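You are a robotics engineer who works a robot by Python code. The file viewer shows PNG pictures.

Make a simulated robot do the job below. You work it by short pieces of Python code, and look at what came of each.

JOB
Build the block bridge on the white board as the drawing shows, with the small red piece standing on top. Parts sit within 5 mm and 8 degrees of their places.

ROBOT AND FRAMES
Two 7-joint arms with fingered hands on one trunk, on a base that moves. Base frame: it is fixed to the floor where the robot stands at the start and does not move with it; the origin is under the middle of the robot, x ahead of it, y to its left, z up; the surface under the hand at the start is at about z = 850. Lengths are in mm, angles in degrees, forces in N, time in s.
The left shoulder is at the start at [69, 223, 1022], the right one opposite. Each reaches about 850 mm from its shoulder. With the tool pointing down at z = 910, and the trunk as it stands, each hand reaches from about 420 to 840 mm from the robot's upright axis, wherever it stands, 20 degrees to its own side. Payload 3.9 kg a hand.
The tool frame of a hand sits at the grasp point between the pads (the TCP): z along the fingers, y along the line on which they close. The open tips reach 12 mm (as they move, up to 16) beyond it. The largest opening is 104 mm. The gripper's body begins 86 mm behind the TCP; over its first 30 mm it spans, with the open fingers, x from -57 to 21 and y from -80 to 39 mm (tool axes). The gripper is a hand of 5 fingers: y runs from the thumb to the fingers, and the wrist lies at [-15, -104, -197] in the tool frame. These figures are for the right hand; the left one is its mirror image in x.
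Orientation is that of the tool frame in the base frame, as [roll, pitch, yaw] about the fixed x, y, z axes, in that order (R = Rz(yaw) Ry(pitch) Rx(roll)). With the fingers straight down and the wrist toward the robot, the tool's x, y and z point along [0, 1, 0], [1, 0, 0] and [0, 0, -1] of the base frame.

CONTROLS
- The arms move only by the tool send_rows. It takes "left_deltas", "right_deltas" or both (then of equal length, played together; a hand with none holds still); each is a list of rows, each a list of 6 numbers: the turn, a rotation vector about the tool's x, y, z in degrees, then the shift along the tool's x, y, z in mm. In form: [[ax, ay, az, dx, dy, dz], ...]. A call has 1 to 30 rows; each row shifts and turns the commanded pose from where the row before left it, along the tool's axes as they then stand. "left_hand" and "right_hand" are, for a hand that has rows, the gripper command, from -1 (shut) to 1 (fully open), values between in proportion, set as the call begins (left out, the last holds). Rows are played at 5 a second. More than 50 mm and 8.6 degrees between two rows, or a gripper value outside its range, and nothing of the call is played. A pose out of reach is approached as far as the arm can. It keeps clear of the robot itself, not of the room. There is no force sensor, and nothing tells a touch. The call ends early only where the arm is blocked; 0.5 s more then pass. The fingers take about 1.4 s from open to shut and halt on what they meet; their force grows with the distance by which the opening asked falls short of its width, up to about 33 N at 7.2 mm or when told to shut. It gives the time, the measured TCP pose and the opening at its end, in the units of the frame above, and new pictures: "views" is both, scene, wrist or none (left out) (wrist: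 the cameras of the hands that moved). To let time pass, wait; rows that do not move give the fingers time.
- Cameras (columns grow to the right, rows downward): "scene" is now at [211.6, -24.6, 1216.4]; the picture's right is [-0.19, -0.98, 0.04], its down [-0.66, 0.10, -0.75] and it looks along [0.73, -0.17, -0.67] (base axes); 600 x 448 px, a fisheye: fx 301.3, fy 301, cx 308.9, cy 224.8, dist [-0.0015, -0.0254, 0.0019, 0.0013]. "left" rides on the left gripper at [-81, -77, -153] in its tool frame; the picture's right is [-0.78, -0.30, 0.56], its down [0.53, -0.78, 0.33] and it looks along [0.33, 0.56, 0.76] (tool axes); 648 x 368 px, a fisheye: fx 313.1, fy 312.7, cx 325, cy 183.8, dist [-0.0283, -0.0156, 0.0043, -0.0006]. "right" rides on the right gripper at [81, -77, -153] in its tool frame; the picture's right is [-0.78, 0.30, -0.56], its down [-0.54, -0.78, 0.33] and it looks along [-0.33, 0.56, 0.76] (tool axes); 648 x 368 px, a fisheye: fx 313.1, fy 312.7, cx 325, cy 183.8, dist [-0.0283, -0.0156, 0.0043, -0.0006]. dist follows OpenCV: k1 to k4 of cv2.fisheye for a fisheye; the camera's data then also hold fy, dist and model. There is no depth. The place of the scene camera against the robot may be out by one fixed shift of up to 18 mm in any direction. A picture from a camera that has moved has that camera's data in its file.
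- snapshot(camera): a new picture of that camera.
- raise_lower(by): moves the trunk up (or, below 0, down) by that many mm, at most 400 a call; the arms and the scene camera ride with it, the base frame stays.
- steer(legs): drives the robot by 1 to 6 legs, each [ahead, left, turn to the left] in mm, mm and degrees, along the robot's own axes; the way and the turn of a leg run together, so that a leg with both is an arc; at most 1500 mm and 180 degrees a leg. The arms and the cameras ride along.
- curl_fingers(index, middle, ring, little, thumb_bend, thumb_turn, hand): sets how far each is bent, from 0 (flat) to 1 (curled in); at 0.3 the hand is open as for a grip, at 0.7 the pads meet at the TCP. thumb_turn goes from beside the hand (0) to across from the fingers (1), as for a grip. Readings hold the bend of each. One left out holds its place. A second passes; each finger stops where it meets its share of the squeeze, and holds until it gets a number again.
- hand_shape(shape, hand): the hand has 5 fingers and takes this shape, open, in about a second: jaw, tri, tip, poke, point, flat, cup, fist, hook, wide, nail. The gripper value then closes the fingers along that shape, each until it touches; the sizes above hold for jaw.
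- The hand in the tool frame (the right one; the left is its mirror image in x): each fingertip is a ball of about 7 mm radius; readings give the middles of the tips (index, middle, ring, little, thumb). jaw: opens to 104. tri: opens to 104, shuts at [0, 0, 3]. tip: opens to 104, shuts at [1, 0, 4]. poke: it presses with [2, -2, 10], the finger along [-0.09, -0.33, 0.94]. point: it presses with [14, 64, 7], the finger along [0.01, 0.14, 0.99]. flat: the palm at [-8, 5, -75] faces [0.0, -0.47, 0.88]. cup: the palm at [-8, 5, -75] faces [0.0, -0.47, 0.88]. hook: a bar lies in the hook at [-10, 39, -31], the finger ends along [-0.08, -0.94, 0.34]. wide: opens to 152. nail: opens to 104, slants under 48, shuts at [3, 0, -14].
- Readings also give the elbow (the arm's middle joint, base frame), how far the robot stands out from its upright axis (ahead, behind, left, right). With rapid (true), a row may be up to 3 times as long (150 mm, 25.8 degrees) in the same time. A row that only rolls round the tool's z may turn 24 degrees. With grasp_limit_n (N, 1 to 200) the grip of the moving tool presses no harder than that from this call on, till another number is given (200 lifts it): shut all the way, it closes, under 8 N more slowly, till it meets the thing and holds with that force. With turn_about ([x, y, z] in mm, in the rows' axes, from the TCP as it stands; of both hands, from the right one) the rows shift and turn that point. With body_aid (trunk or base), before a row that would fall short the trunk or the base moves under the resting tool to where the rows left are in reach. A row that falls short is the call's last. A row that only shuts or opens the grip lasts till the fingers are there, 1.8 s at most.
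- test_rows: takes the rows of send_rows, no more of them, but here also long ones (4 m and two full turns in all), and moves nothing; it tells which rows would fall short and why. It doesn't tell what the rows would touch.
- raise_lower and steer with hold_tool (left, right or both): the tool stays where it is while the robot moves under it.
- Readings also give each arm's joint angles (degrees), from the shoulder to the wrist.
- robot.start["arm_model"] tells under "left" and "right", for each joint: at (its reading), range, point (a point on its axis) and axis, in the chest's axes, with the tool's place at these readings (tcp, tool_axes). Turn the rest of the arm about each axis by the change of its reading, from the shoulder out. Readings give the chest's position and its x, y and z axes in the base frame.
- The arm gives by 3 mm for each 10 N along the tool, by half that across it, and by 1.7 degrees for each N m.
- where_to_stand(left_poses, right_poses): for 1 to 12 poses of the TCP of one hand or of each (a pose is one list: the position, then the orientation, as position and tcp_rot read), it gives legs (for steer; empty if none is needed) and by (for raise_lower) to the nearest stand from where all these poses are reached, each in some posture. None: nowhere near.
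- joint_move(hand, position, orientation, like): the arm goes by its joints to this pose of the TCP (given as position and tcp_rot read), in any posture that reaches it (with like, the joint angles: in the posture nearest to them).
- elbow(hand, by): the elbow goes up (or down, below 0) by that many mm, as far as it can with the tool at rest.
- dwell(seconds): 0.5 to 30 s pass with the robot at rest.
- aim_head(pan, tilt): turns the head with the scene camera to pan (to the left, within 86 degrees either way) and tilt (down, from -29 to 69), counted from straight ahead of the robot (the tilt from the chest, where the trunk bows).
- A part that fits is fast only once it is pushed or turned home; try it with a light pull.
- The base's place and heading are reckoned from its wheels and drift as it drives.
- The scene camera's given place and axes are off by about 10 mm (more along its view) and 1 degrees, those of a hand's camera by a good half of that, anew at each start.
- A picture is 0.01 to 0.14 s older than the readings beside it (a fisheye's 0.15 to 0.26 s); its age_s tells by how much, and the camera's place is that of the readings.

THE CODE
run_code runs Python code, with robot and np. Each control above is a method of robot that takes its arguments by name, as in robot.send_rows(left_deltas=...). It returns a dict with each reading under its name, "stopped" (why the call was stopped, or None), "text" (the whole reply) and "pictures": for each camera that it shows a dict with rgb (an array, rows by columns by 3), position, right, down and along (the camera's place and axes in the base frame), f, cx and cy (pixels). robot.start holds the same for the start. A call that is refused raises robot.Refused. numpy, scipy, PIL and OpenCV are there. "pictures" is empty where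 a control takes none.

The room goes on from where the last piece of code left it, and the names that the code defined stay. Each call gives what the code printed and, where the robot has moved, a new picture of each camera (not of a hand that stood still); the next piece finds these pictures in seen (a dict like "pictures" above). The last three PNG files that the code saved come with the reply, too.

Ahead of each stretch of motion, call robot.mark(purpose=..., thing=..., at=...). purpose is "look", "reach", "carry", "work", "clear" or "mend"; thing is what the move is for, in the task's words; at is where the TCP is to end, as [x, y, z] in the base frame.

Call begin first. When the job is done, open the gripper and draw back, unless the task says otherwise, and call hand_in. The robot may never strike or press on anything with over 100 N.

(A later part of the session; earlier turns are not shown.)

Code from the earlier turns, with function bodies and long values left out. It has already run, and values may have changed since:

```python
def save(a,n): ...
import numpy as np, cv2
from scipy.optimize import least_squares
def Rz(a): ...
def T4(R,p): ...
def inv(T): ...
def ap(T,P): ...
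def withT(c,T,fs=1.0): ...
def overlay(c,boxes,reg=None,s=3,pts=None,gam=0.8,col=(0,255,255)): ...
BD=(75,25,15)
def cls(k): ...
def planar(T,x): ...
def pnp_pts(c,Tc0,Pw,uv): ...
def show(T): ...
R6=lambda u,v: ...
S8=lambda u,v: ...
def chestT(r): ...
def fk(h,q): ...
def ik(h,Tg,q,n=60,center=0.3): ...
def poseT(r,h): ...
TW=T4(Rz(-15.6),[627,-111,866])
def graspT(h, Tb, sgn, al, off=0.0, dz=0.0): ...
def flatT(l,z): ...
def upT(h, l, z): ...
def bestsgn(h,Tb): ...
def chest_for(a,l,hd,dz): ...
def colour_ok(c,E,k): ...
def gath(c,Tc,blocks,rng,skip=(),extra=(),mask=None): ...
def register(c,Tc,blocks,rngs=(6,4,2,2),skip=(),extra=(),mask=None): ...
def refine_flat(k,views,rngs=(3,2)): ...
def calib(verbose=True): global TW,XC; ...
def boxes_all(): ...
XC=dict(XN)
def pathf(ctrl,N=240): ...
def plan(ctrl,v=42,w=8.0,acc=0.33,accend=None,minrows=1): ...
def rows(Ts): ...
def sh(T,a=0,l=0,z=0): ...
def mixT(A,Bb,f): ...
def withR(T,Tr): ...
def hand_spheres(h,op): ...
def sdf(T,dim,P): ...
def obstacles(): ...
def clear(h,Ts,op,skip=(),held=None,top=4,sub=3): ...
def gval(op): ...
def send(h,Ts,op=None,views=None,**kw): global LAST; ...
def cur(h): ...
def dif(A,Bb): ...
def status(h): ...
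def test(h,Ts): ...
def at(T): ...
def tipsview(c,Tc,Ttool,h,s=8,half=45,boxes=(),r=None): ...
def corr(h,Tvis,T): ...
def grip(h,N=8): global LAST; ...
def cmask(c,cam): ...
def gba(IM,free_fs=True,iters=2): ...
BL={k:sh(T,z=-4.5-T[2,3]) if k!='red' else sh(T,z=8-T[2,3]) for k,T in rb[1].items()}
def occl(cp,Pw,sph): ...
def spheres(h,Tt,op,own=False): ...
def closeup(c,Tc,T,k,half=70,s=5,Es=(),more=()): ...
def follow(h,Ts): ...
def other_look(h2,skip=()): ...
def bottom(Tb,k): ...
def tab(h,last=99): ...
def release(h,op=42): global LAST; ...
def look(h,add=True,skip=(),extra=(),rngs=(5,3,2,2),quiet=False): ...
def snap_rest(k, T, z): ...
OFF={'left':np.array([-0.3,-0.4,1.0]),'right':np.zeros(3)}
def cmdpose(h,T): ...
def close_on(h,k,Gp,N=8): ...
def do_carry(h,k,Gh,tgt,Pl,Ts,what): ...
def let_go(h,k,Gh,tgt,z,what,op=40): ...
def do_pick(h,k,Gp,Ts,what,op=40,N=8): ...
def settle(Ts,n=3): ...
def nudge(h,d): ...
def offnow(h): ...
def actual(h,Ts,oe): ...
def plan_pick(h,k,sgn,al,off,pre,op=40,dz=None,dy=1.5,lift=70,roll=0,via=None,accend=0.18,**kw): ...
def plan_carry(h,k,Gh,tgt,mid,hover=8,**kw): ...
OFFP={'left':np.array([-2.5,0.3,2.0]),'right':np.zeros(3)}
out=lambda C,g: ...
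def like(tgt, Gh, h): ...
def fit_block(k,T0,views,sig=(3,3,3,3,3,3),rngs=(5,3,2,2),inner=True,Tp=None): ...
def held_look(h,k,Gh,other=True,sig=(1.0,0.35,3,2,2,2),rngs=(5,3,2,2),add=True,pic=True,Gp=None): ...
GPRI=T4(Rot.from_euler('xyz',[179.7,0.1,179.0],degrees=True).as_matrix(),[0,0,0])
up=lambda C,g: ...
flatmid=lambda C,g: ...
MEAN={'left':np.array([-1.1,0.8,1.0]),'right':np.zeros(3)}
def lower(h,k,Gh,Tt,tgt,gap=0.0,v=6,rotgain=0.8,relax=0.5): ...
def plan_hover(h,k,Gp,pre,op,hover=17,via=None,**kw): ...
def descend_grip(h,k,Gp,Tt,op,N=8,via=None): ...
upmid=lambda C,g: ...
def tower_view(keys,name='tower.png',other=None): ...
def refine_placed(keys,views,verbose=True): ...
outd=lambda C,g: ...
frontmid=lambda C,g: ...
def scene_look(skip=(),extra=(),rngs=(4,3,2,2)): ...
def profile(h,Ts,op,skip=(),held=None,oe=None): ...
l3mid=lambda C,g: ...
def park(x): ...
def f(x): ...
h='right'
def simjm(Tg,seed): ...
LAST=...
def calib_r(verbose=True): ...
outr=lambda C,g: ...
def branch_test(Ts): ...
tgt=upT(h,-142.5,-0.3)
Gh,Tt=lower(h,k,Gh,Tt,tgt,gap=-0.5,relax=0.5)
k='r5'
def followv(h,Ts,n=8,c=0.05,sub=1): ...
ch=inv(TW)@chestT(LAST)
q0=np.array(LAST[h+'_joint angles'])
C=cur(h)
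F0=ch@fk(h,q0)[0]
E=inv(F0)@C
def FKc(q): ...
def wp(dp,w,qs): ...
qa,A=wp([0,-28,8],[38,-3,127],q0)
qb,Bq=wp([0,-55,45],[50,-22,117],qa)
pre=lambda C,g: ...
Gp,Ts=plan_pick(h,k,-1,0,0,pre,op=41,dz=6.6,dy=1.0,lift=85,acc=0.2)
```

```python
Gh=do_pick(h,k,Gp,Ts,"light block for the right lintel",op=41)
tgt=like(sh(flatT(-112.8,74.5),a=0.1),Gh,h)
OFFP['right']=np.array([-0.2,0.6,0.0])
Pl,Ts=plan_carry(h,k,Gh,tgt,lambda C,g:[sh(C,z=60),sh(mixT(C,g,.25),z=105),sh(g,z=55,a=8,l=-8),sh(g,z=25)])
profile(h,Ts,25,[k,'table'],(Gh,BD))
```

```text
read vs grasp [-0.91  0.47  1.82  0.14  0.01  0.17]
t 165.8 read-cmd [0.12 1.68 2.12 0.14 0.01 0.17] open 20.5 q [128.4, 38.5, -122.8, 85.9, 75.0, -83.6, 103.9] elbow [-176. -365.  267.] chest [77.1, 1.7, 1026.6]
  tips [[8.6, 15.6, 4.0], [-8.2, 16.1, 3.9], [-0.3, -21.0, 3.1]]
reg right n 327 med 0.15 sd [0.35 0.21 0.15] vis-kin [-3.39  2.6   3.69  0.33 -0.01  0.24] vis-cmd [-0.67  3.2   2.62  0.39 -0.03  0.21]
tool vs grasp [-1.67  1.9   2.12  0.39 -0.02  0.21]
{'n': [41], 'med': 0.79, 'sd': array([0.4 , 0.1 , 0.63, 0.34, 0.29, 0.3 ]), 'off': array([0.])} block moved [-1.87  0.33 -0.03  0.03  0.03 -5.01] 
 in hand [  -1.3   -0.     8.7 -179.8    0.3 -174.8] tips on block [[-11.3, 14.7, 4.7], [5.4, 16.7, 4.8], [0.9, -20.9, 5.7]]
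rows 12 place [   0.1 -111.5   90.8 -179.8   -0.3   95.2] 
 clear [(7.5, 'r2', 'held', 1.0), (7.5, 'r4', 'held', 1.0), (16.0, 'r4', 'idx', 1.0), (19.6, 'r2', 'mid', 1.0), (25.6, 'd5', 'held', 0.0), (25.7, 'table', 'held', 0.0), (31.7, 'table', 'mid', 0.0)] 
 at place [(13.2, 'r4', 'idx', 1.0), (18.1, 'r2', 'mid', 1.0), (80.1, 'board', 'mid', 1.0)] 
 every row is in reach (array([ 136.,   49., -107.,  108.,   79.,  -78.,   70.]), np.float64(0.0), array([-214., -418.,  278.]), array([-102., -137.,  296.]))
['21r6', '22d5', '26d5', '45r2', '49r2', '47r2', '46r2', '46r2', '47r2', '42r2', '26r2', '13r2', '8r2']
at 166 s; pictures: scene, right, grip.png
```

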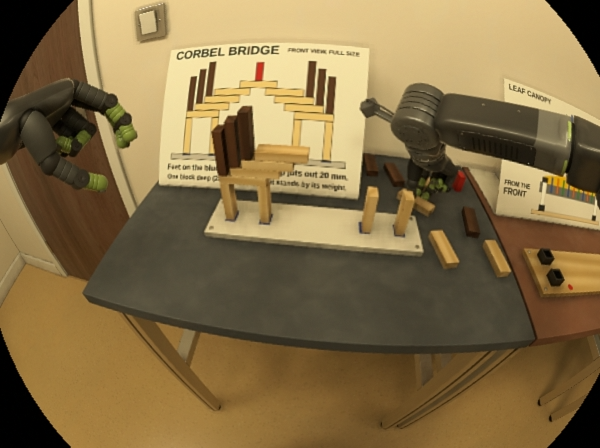

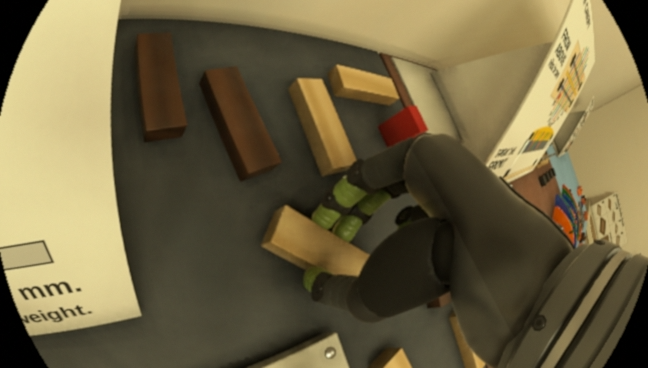

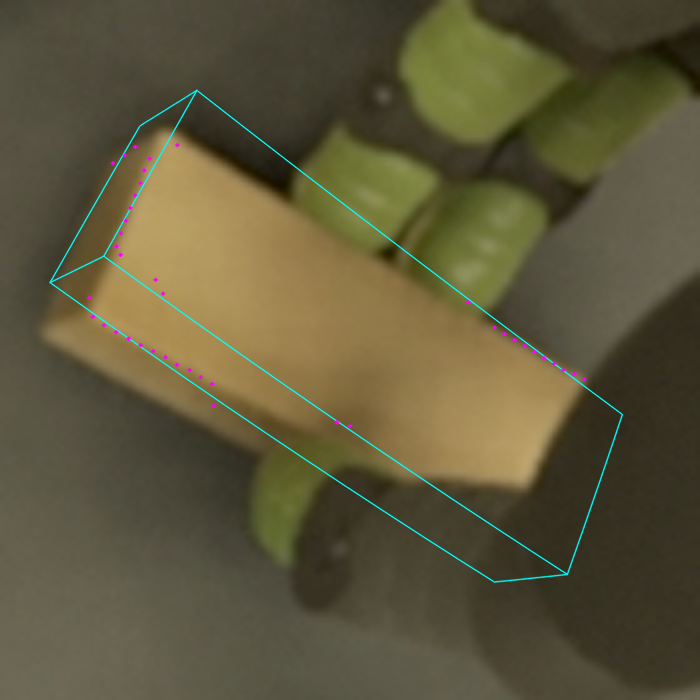

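```python
def fit_grip(h,k,Tb0,o,Tt):
    tips=np.array(LAST[h+'_fingertips']); yc=((tips[0,1]+tips[1,1])/2+tips[4,1])/2+0.3
    G0=inv(Tt)@Tb0; best=None; sig=(0.4,0.1,3,2,4,0.3) if k!='red' else (0.5,0.5,6,3,3,0.4)
    for dy in(0,-1.5,1.5):
        d=Tt[:3,1]*(yc+dy-G0[1,3]); T0=sh(Tb0,d[0],d[1],0)
        Tb,info,Es=fit_block(k,T0,[(o['c'],o['Tc'],[spheres(h,Tt,25,True)])],sig=sig,rngs=(6,4,2,2))
        sc_=sum(info['n'])/(0.15+info['med'])
        if best is None or sc_>best[0]: best=(sc_,Tb,info,Es)
    return best[1:]
def close_on(h,k,Gp,N=8,do=True):
    global GPRI
    if do: grip(h,N)
    status(h)
    o=look(h,skip=[k],add=do); Tt=o['Tc']@inv(XC[h]); print('tool vs grasp',dif(Gp,Tt))
    Tb,info,Es=fit_grip(h,k,BL[k],o,Tt)
    Gh=inv(Tt)@Tb; print(info,'block moved',dif(BL[k],Tb),'\n in hand',show(Gh),'tips on block',ap(inv(Gh),np.array(LAST[h+'_fingertips'])[[0,1,4]]).round(1).tolist())
    save(closeup(o['c'],o['Tc'],Tb,k,70,5,Es),'grip.png'); BL[k]=Tb; GPRI=Gh.copy()
    return Gh
BL[k]=T4(Rz(-132.9),[97.3,-193,-4.5])
Gh=close_on(h,k,Gp,do=False)
o=look(h,skip=[k],add=False,quiet=True); FARV2=[(o['c'],o['Tv'])]
save(overlay(withT(o['c'],o['Tv']),boxes_all()+[obstacles()[x] for x in('panel','foot','sign2')],None,2),'a.png')
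Pl,Ts=plan_carry(h,k,Gh,tgt,lambda C,g:[sh(C,z=60),sh(mixT(C,g,.25),z=105),sh(g,z=55,a=8,l=-8),sh(g,z=25)])
```

```text
t 165.8 read-cmd [0.12 1.68 2.12 0.14 0.01 0.17] open 20.5 q [128.4, 38.5, -122.8, 85.9, 75.0, -83.6, 103.9] elbow [-176. -365.  267.] chest [77.1, 1.7, 1026.6]
  tips [[8.6, 15.6, 4.0], [-8.2, 16.1, 3.9], [-0.3, -21.0, 3.1]]
reg right n 339 med 0.17 sd [0.37 0.22 0.17] vis-kin [-3.39  2.57  3.68  0.34 -0.01  0.25] vis-cmd [-0.63  3.17  2.58  0.39 -0.02  0.22]
tool vs grasp [-1.63  1.87  2.08  0.39 -0.02  0.22]
{'n': [105], 'med': 0.16, 'sd': array([0.36, 0.1 , 0.22, 0.15, 0.16, 0.28]), 'off': array([0.])} block moved [-3.57  2.3  -0.06 -0.14 -0.13  1.35] 
 in hand [  -1.1   -2.7    8.7 -179.6    0.3  178.9] tips on block [[-9.3, 18.5, 4.7], [7.5, 18.7, 4.7], [-1.1, -18.3, 5.8]]
rows 11 place [   2.9 -111.8   90.7 -179.6   -0.3   88.9] 
 clear [(7.5, 'r2', 'held', 1.0), (7.5, 'r4', 'held', 1.0), (18.2, 'r4', 'idx', 1.0), (18.7, 'r2', 'mid', 1.0), (27.1, 'table', 'held', 0.0), (28.6, 'd5', 'held', 0.0), (33.2, 'table', 'mid', 0.0)] 
 at place [(17.2, 'r4', 'idx', 1.0), (17.3, 'r2', 'mid', 1.0), (80.0, 'board', 'mid', 1.0)] 
 every row is in reach (array([ 136.,   47., -108.,  107.,   79.,  -80.,   76.]), np.float64(0.0), array([-211., -408.,  285.]), array([-100., -126.,  297.]))
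at 166 s; pictures: scene, grip.png, a.png
```

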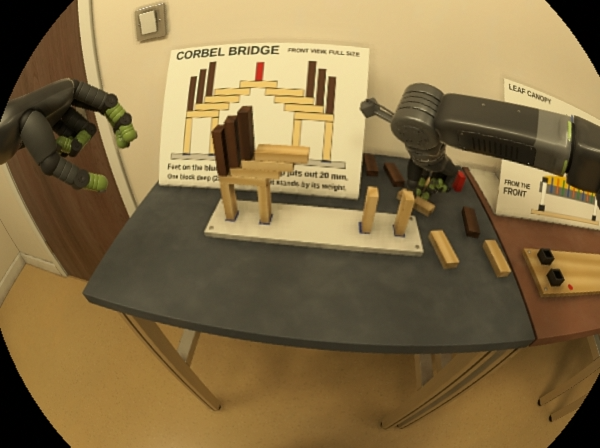

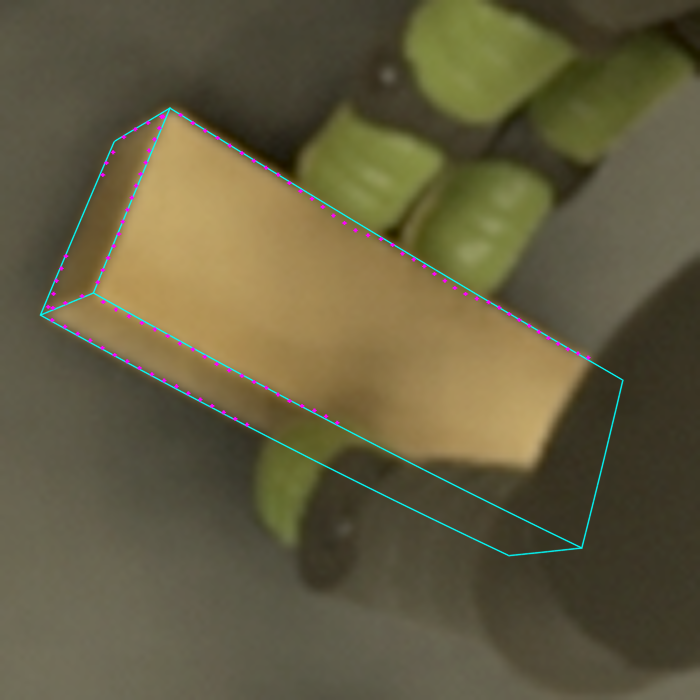

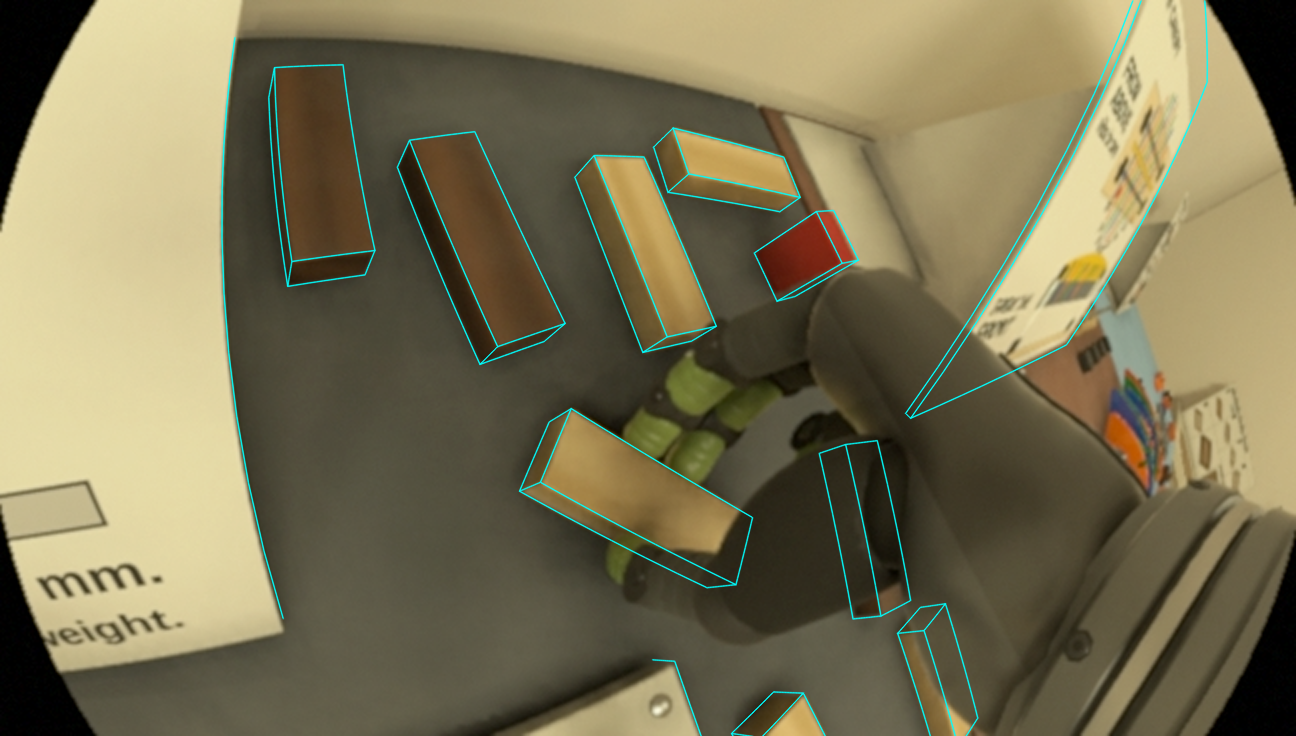

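```python
Gh,Tt=do_carry(h,k,Gh,tgt,Pl,Ts,"right lintel onto the legs"); print(show(Gh))
```

```text
t 168.8 read-cmd [ 0.14  1.54  2.6  -0.21 -0.04 -0.09] open 20.5 q [138.8, 45.6, -111.8, 106.7, 79.9, -78.5, 76.9] elbow [-216. -406.  298.] chest [76.2, -0.4, 1029.4]
  tips [[8.6, 15.6, 4.0], [-8.2, 16.1, 3.9], [-0.4, -20.0, 3.5]]
reg right n 325 med 0.20 sd [0.17 0.16 0.11] vis-kin [-1.24  0.54  1.05  0.05 -0.1  -0.12] vis-cmd [ 0.01  1.34  1.7  -0.01 -0.01 -0.11]
held {'n': [108, 53, 40], 'med': 0.2, 'sd': array([0.55, 0.3 , 0.27, 0.41, 0.6 , 0.54]), 'off': array([0.6, 0.2, 0.1])} moved in hand [ 1.48  0.21 -0.12 -0.12 -0.36  0.93]
block vs target [ 1.69  0.96  9.58 -0.13 -0.38  0.83] (array([   1.84, -111.86,   84.08]), array([83.91, 84.07, 84.08, 84.25]))
[  -0.9   -1.2    8.9 -179.2    0.4  177.9]
at 169 s; pictures: scene, right, held.png
```

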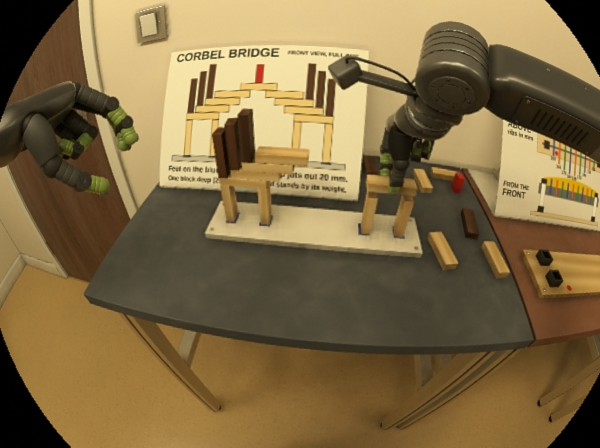

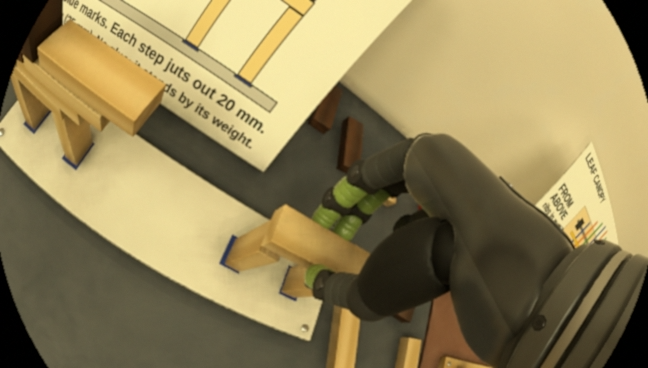

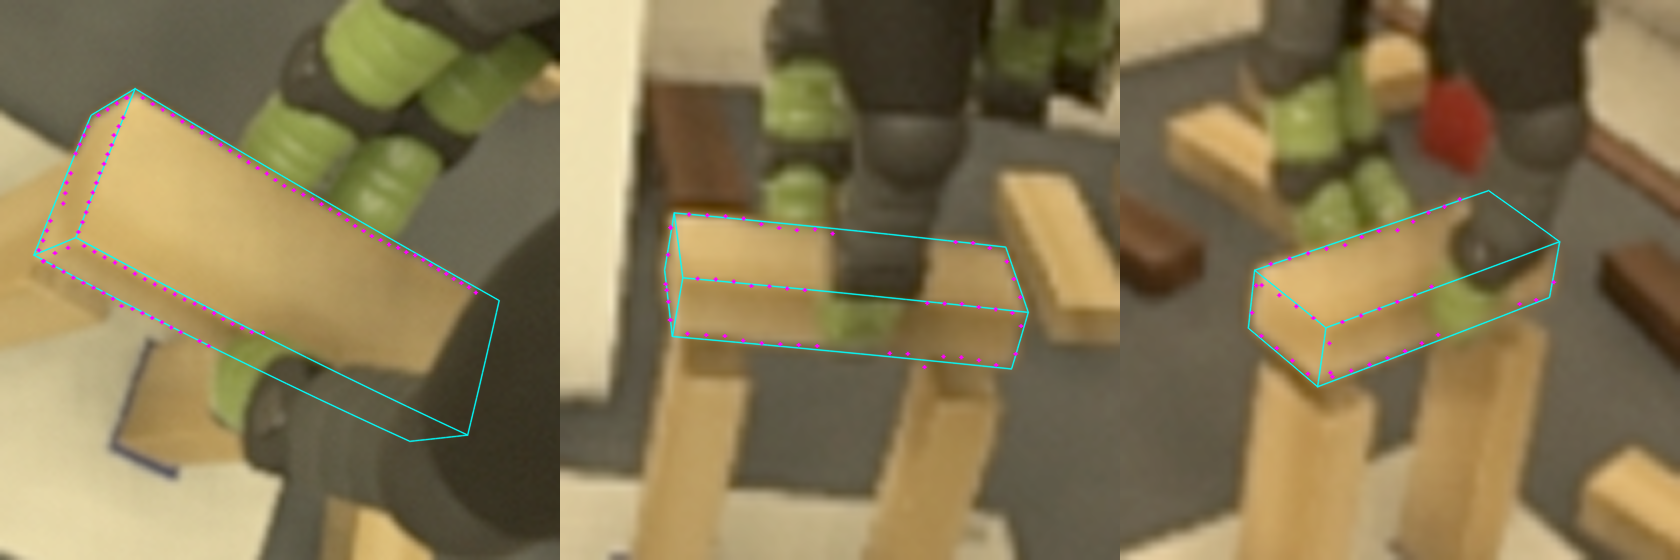

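```python
MEAN['right']=np.array([0,1.0,1.0])
Gh,Tt=lower(h,k,Gh,Tt,tgt,gap=-0.1,relax=0.4)
```

```text
t 170.4 read-cmd [ 0.17 -1.18  0.4  -0.29  0.26  0.08] open 20.5 q [137.9, 46.0, -112.1, 107.5, 79.3, -78.5, 78.0] elbow [-213. -408.  294.] chest [76.2, -0.4, 1029.4]
  tips [[8.6, 15.6, 4.0], [-8.2, 16.1, 3.9], [-0.4, -20.0, 3.5]]
reg right n 308 med 0.17 sd [0.16 0.16 0.13] vis-kin [-3.29  0.35  0.31  0.1  -0.05  0.03] vis-cmd [-0.24 -0.14  1.3  -0.19  0.28  0.05]
held {'n': [84, 50, 39], 'med': 0.17, 'sd': array([0.6 , 0.31, 0.29, 0.44, 0.64, 0.57]), 'off': array([0.3, 0.1, 0. ])} moved in hand [-0.41  0.09  0.18  0.08  0.53 -0.08]
block vs target [-0.69 -1.28 -0.04 -0.12  0.75  0.24] (array([  -0.69, -114.1 ,   74.46]), array([74.23, 74.38, 74.55, 74.7 ]))
at 170 s; pictures: scene, right, held.png
```

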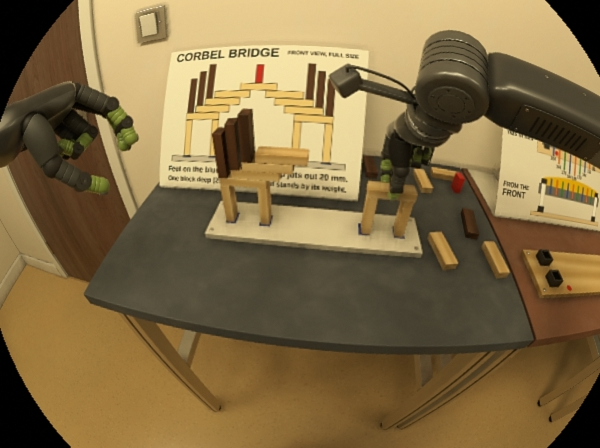

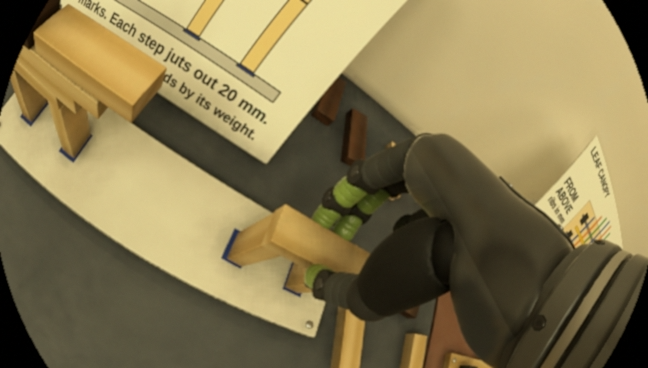

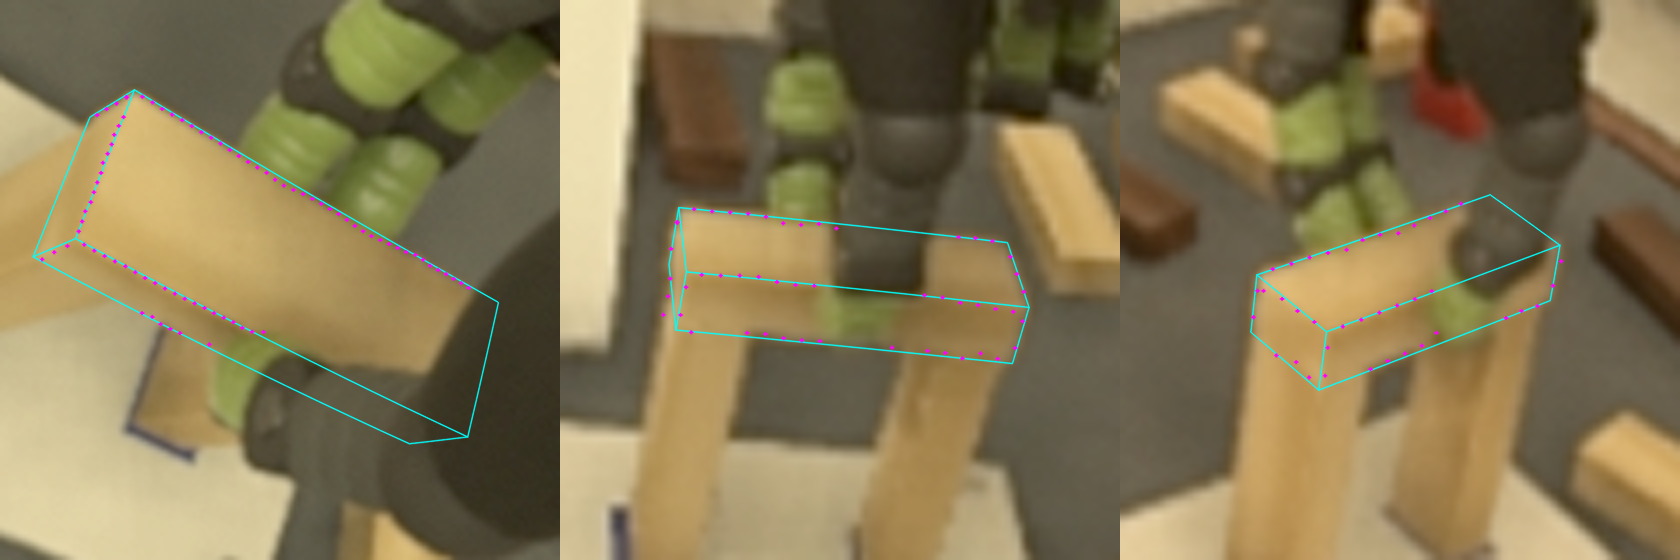

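```python
let_go(h,k,Gh,tgt,74.5,"right lintel",op=42)
k='r1'
OFF['right']=np.array([0.8,1.2,0.9])
Gp,Ts=plan_pick(h,k,1,0,8,lambda C,g:[sh(C,z=35),sh(mixT(C,g,.4),z=75,l=-15)],op=39,dz=6.4,dy=-0.3,via=lambda g:[sh(g,z=95,l=-10),sh(g,z=30,l=-1)],accend=0.14)
profile(h,Ts,39,['table',k],oe=OFF[h])
```

```text
t 172.1 read-cmd [ 0.12 -0.98  0.5  -0.29  0.26  0.08] open 41.3 q [137.9, 46.0, -112.1, 107.5, 79.3, -78.5, 78.0] elbow [-213. -408.  294.] chest [76.2, -0.3, 1029.4]
  tips [[9.0, 28.1, 4.0], [-7.1, 28.8, 4.5], [-0.5, -29.0, 3.0]]
reg right n 308 med 0.17 sd [0.17 0.17 0.14] vis-kin [-3.33  0.78  0.16  0.08 -0.02  0.02] vis-cmd [-0.29  0.38  1.25 -0.21  0.3   0.05]
held {'n': [121, 49, 38], 'med': 0.14, 'sd': array([0.53, 0.3 , 0.25, 0.43, 0.59, 0.54]), 'off': array([0.3, 0.1, 0. ])} moved in hand [ 0.3   0.08 -0.33 -0.05 -1.09 -0.22]
FREE block vs target [-0.45 -0.69 -0.42 -0.19 -0.32  0.02] (array([  -0.31, -113.51,   74.08]), array([73.89, 74.03, 74.13, 74.28]))
r1 rows 19 grasp [ -37.  -221.7    1.9 -180.     0.  -168.9] 
 clear [(3.4, 'table', 'mid', 1.0), (4.6, 'board', 'mid', 1.0), (4.6, 'r5', 'thumb', 0.0), (6.3, 'r1', 'thumb', 1.0), (14.8, 'r2', 'mid', 0.0), (16.3, 'r4', 'idx', 0.0)] 
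 every row is in reach (array([110.,  68., -94.,  91., 127., -77., -66.]), np.float64(0.0), array([-251., -495.,  179.]), array([  -3., -322.,  198.]))
['5r5', '7r5', '17r5', '22r5', '24r5', '25r5', '24r5', '23r5', '21r5', '20r5', '21r5', '26r5', '28r5', '29r5', '30r5', '30r5', '24board', '12board', '7board', '5board']
at 172 s; pictures: scene, right, held.png
```

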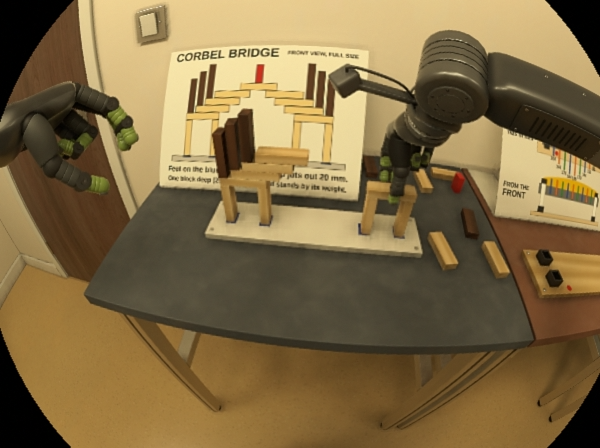

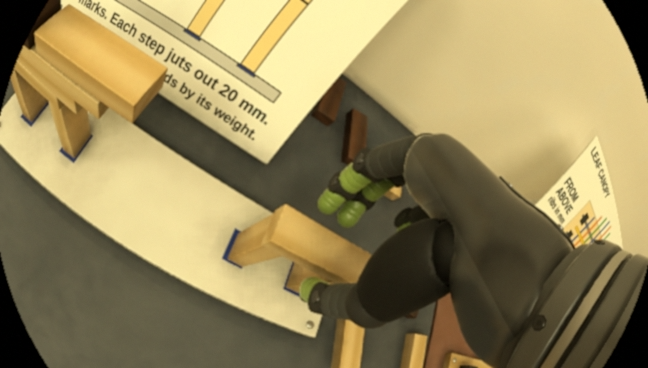

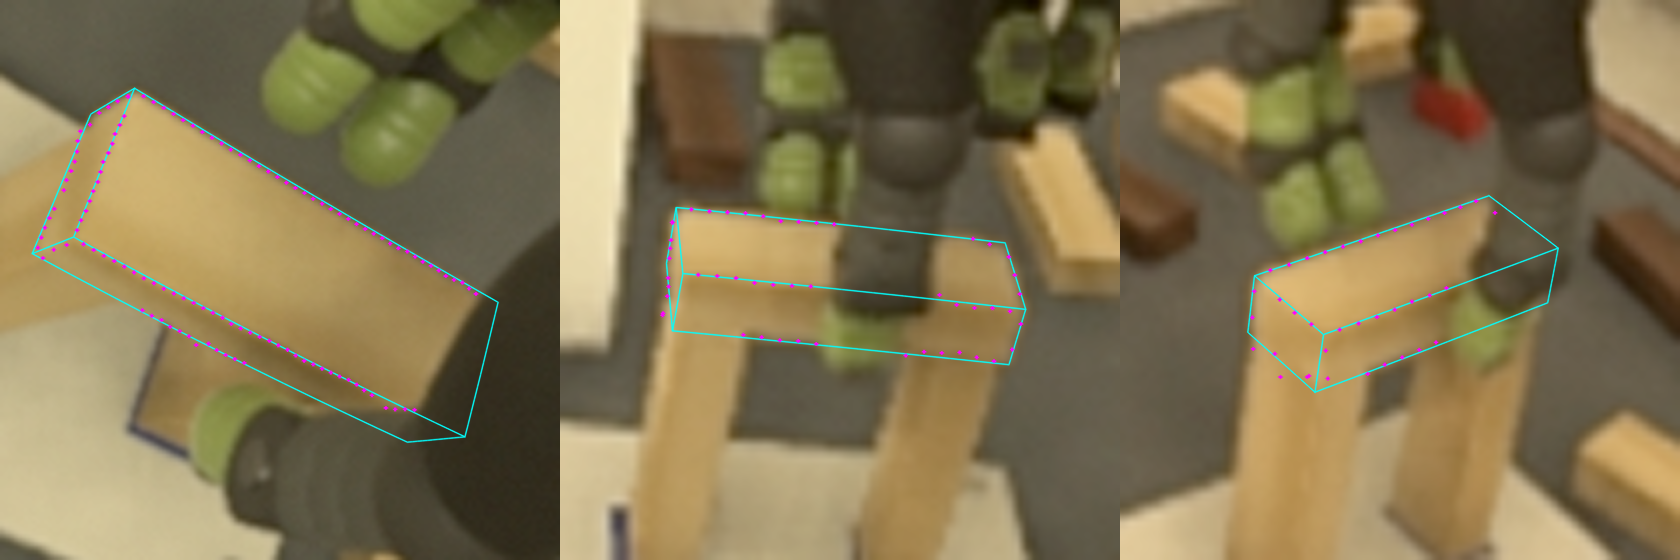

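```python
Gh=do_pick(h,k,Gp,Ts,"light block for the first right step",op=38)
tgt=like(sh(flatT(-92.9,89.1),a=0.0),Gh,h)
OFFP['right']=np.array([-0.1,0.8,1.2]); MEAN['right']=np.array([-0.2,0.3,1.2])
sidemid=lambda C,g:[sh(C,z=60,l=-5),sh(mixT(C,g,.15),z=g[2,3]*0.85+35,l=-15),sh(g,z=55,l=-20),sh(g,z=25)]
Pl,Ts=plan_carry(h,k,Gh,tgt,sidemid)
profile(h,Ts,25,[k,'table'],(Gh,BD))
```

```text
read vs grasp [ 1.26 -0.66 -1.38  0.16  0.23 -0.24]
t 177.8 read-cmd [ 1.84  0.58 -0.38  0.16  0.24 -0.24] open 21.3 q [117.3, 67.8, -102.7, 91.3, 129.4, -74.9, -66.5] elbow [-251. -500.  192.] chest [76.3, -0.4, 1028.1]
  tips [[9.3, 14.6, 3.6], [-8.5, 15.4, 2.8], [0.6, -20.1, 2.5]]
reg right n 235 med 0.20 sd [0.29 0.29 0.15] vis-kin [-0.65  1.25  1.07 -0.07 -0.2  -0.16] vis-cmd [ 0.77  1.58  0.68  0.07  0.2  -0.35]
tool vs grasp [-0.03  0.38 -0.22  0.07  0.2  -0.35]
{'n': [80], 'med': 0.21, 'sd': array([0.37, 0.1 , 0.29, 0.19, 0.19, 0.29]), 'off': array([0.])} block moved [ 0.76 -1.07 -0.04 -0.   -0.03  2.59] 
 in hand [  -8.5   -1.2    6.2 -179.9   -0.2   -2.9] tips on block [[17.0, -16.7, 2.7], [-0.8, -16.6, 3.4], [10.1, 18.4, 3.7]]
rows 18 place [  1.7 -84.5 102.8 179.9  -0.2  87.1] 
 clear [(7.6, 'r5', 'held', 1.0), (11.9, 'r5', 'thumb', 1.0), (22.1, 'r4', 'held', 1.0), (22.5, 'r2', 'held', 1.0), (26.2, 'r4', 'thumb', 1.0), (28.0, 'board', 'held', 0.0), (28.4, 'board', 'mid', 0.0)] 
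 at place [(8.8, 'r5', 'thumb', 1.0), (20.7, 'r4', 'thumb', 1.0), (41.9, 'r2', 'mid', 1.0)] 
 every row is in reach (array([ 135.,   42., -105.,  104.,   78.,  -84.,   80.]), np.float64(0.0), array([-199., -383.,  293.]), array([-104.,  -96.,  307.]))
['9board', '14board', '28board', '32r5', '34r5', '37r5', '37r5', '36r5', '38r5', '39r5', '42r5', '44r5', '45r5', '45r5', '43r5', '38r5', '27r5', '13r5', '8r5']
at 178 s; pictures: scene, right, grip.png
```

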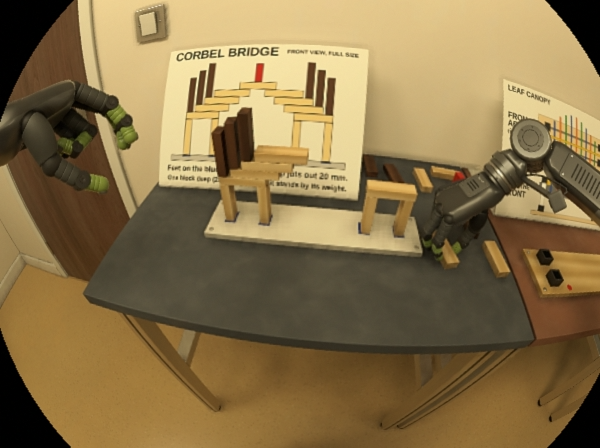

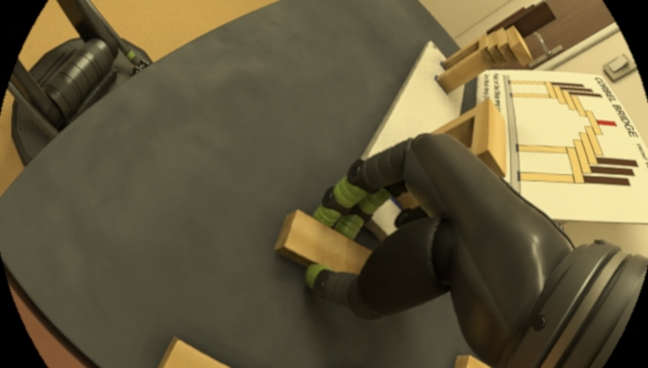

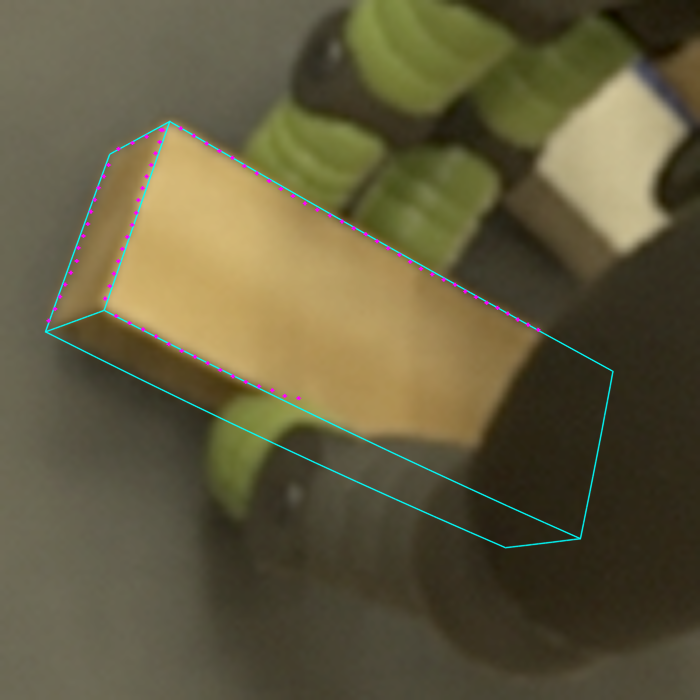

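```python
Gh,Tt=do_carry(h,k,Gh,tgt,Pl,Ts,"first right step"); print(show(Gh))
```

```text
t 182.1 read-cmd [ 0.24  1.05 -0.7  -0.11  0.02  0.33] open 20.6 q [141.0, 39.8, -113.8, 104.4, 82.1, -78.2, 80.9] elbow [-210. -379.  319.] chest [74.9, 0.1, 1028.6]
  tips [[9.3, 14.6, 3.6], [-8.8, 15.2, 4.2], [0.6, -20.1, 2.5]]
reg right n 334 med 0.26 sd [0.19 0.19 0.11] vis-kin [-2.21 -0.12  1.29  0.22 -0.1  -0.08] vis-cmd [-0.55  1.71  0.5   0.13 -0.    0.24]
held {'n': [95, 53, 41], 'med': 0.2, 'sd': array([0.58, 0.29, 0.3 , 0.42, 0.62, 0.54]), 'off': array([0.3, 0.1, 0.1])} moved in hand [ 0.32  0.02 -0.94  0.11 -0.35 -0.6 ]
block vs target [-0.09  0.94  6.35  0.24 -0.35 -0.36] (array([ -0.05, -91.92,  95.45]), array([95.21, 95.36, 95.53, 95.68]))
[ -8.5  -0.9   7.1 179.8  -0.1  -2.3]
at 182 s; pictures: scene, right, held.png
```

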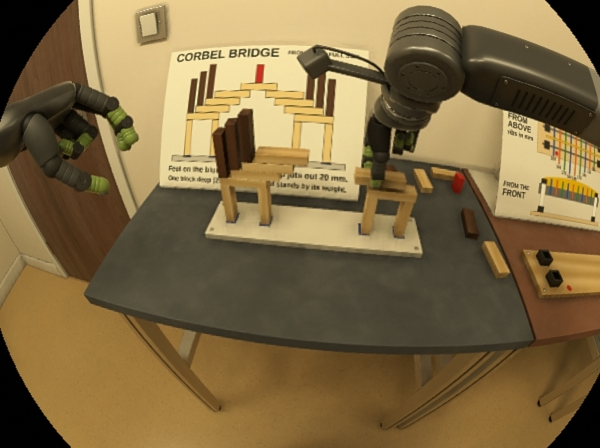

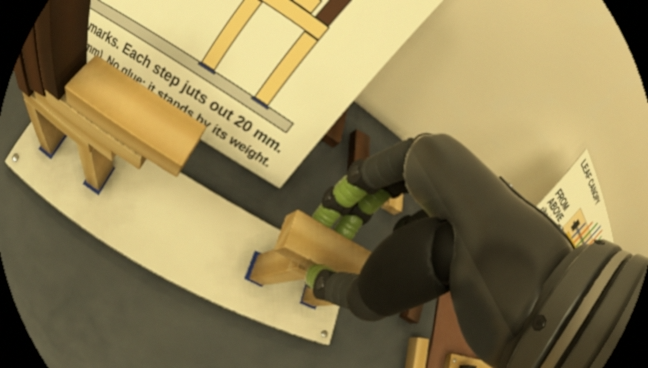

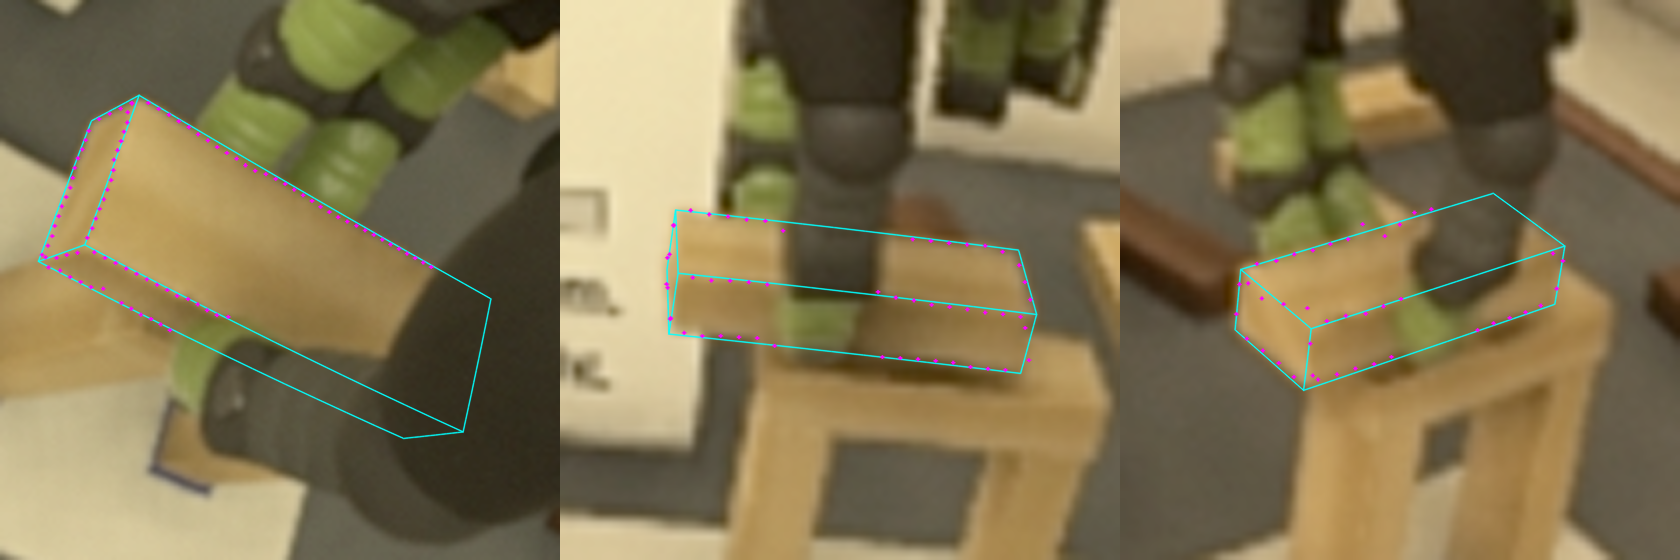

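```python
Gh,Tt=lower(h,k,Gh,Tt,tgt,gap=-0.2,relax=0.6)
```

```text
t 183.6 read-cmd [-0.6   0.12  0.18 -0.09  0.25 -0.16] open 20.6 q [140.3, 39.9, -113.9, 104.7, 81.9, -78.1, 81.2] elbow [-210. -382.  314.] chest [74.9, 0.1, 1028.6]
  tips [[9.3, 14.6, 3.6], [-8.8, 15.2, 4.2], [0.6, -20.1, 2.5]]
reg right n 335 med 0.30 sd [0.22 0.19 0.11] vis-kin [-3.15 -0.87  1.1   0.16 -0.07  0.01] vis-cmd [-1.65  1.63  0.48  0.22  0.2  -0.09]
held {'n': [89, 53, 40], 'med': 0.23, 'sd': array([0.63, 0.3 , 0.31, 0.43, 0.65, 0.58]), 'off': array([0.4, 0.1, 0.2])} moved in hand [ 0.24 -0.12  0.33 -0.23 -0.26  0.37]
block vs target [-1.14  0.66  0.1  -0.1  -0.12 -0.03] (array([ -1.12, -92.25,  89.2 ]), array([89.1 , 89.16, 89.24, 89.29]))
at 184 s; pictures: scene, right, held.png
```

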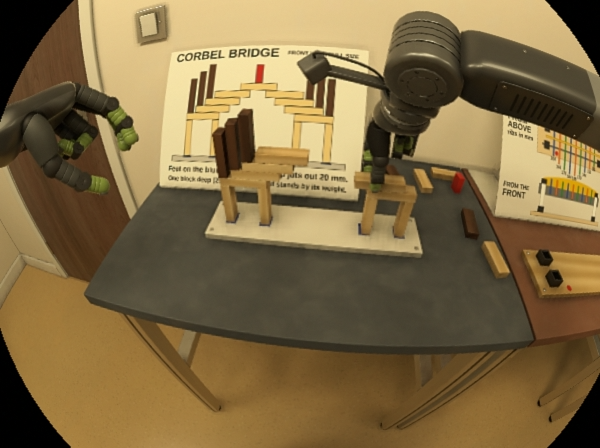

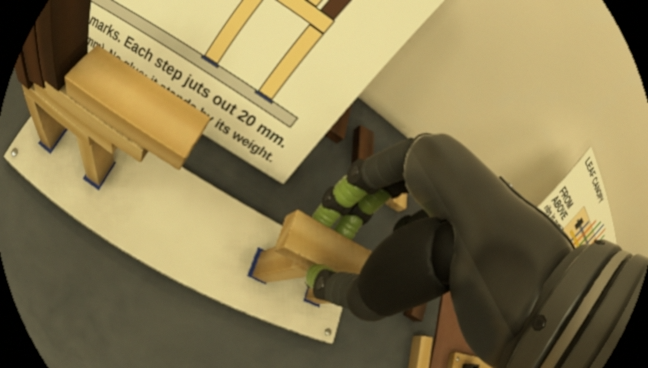

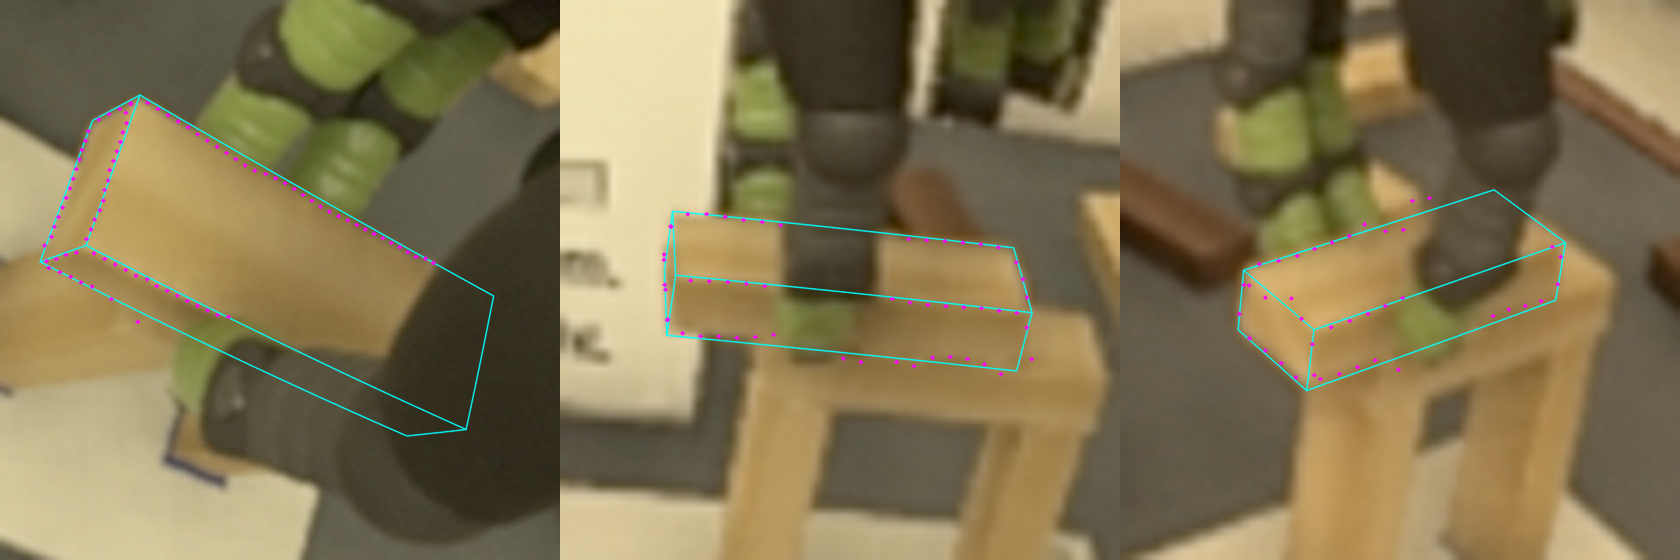

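```python
let_go(h,k,Gh,tgt,89.1,"first right step",op=42)
k='r3'
Gp,Ts=plan_pick(h,k,1,0,-8,lambda C,g:[sh(C,z=35),sh(mixT(C,g,.4),z=75)],op=41,dz=6.4,dy=1.0,lift=95)
profile(h,Ts,41,['table',k],oe=OFF[h])
```

```text
t 185.3 read-cmd [-0.72  0.19 -0.22 -0.09  0.25 -0.16] open 41.6 q [140.3, 39.9, -113.9, 104.7, 82.0, -78.0, 81.3] elbow [-210. -382.  314.] chest [74.9, 0.1, 1028.6]
  tips [[9.1, 27.7, 4.3], [-8.9, 27.4, 3.8], [0.1, -28.6, 3.1]]
reg right n 341 med 0.24 sd [0.2  0.18 0.1 ] vis-kin [-3.14 -0.84  0.86  0.15 -0.09  0.02] vis-cmd [-1.77  1.75 -0.01  0.22  0.23 -0.08]
held {'n': [104, 52, 35], 'med': 0.15, 'sd': array([0.56, 0.29, 0.26, 0.4 , 0.62, 0.54]), 'off': array([0.2, 0.1, 0.1])} moved in hand [ 0.03 -0.08  0.51  0.16 -0.26 -0.4 ]
FREE block vs target [-1.24  0.7   0.12  0.06 -0.36 -0.42] (array([ -1.19, -92.19,  89.22]), array([89.11, 89.19, 89.26, 89.34]))
r3 rows 18 grasp [ -34.1 -324.3    1.9  180.     0.  -174.6] 
 clear [(3.4, 'table', 'mid', 1.0), (6.0, 'r1', 'thumb', 0.02), (6.0, 'r3', 'thumb', 0.96), (10.8, 'r5', 'mid', 0.0), (21.4, 'r4', 'mid', 0.0), (29.3, 'd4', 'ring', 1.0)] 
 every row is in reach (array([ 115.,   77., -100.,   85.,  128.,  -83.,  -74.]), np.float64(0.0), array([-296., -527.,  177.]), array([ -10., -428.,  198.]))
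['6r1', '7r1', '15r1', '20r1', '21r1', '20r1', '23r1', '32r5', '37r5', '48r5', '62r5', '76r5', '92r5', '80d4', '61d4', '44d4', '36d4', '33d4', '29d4']
at 185 s; pictures: scene, right, held.png
```

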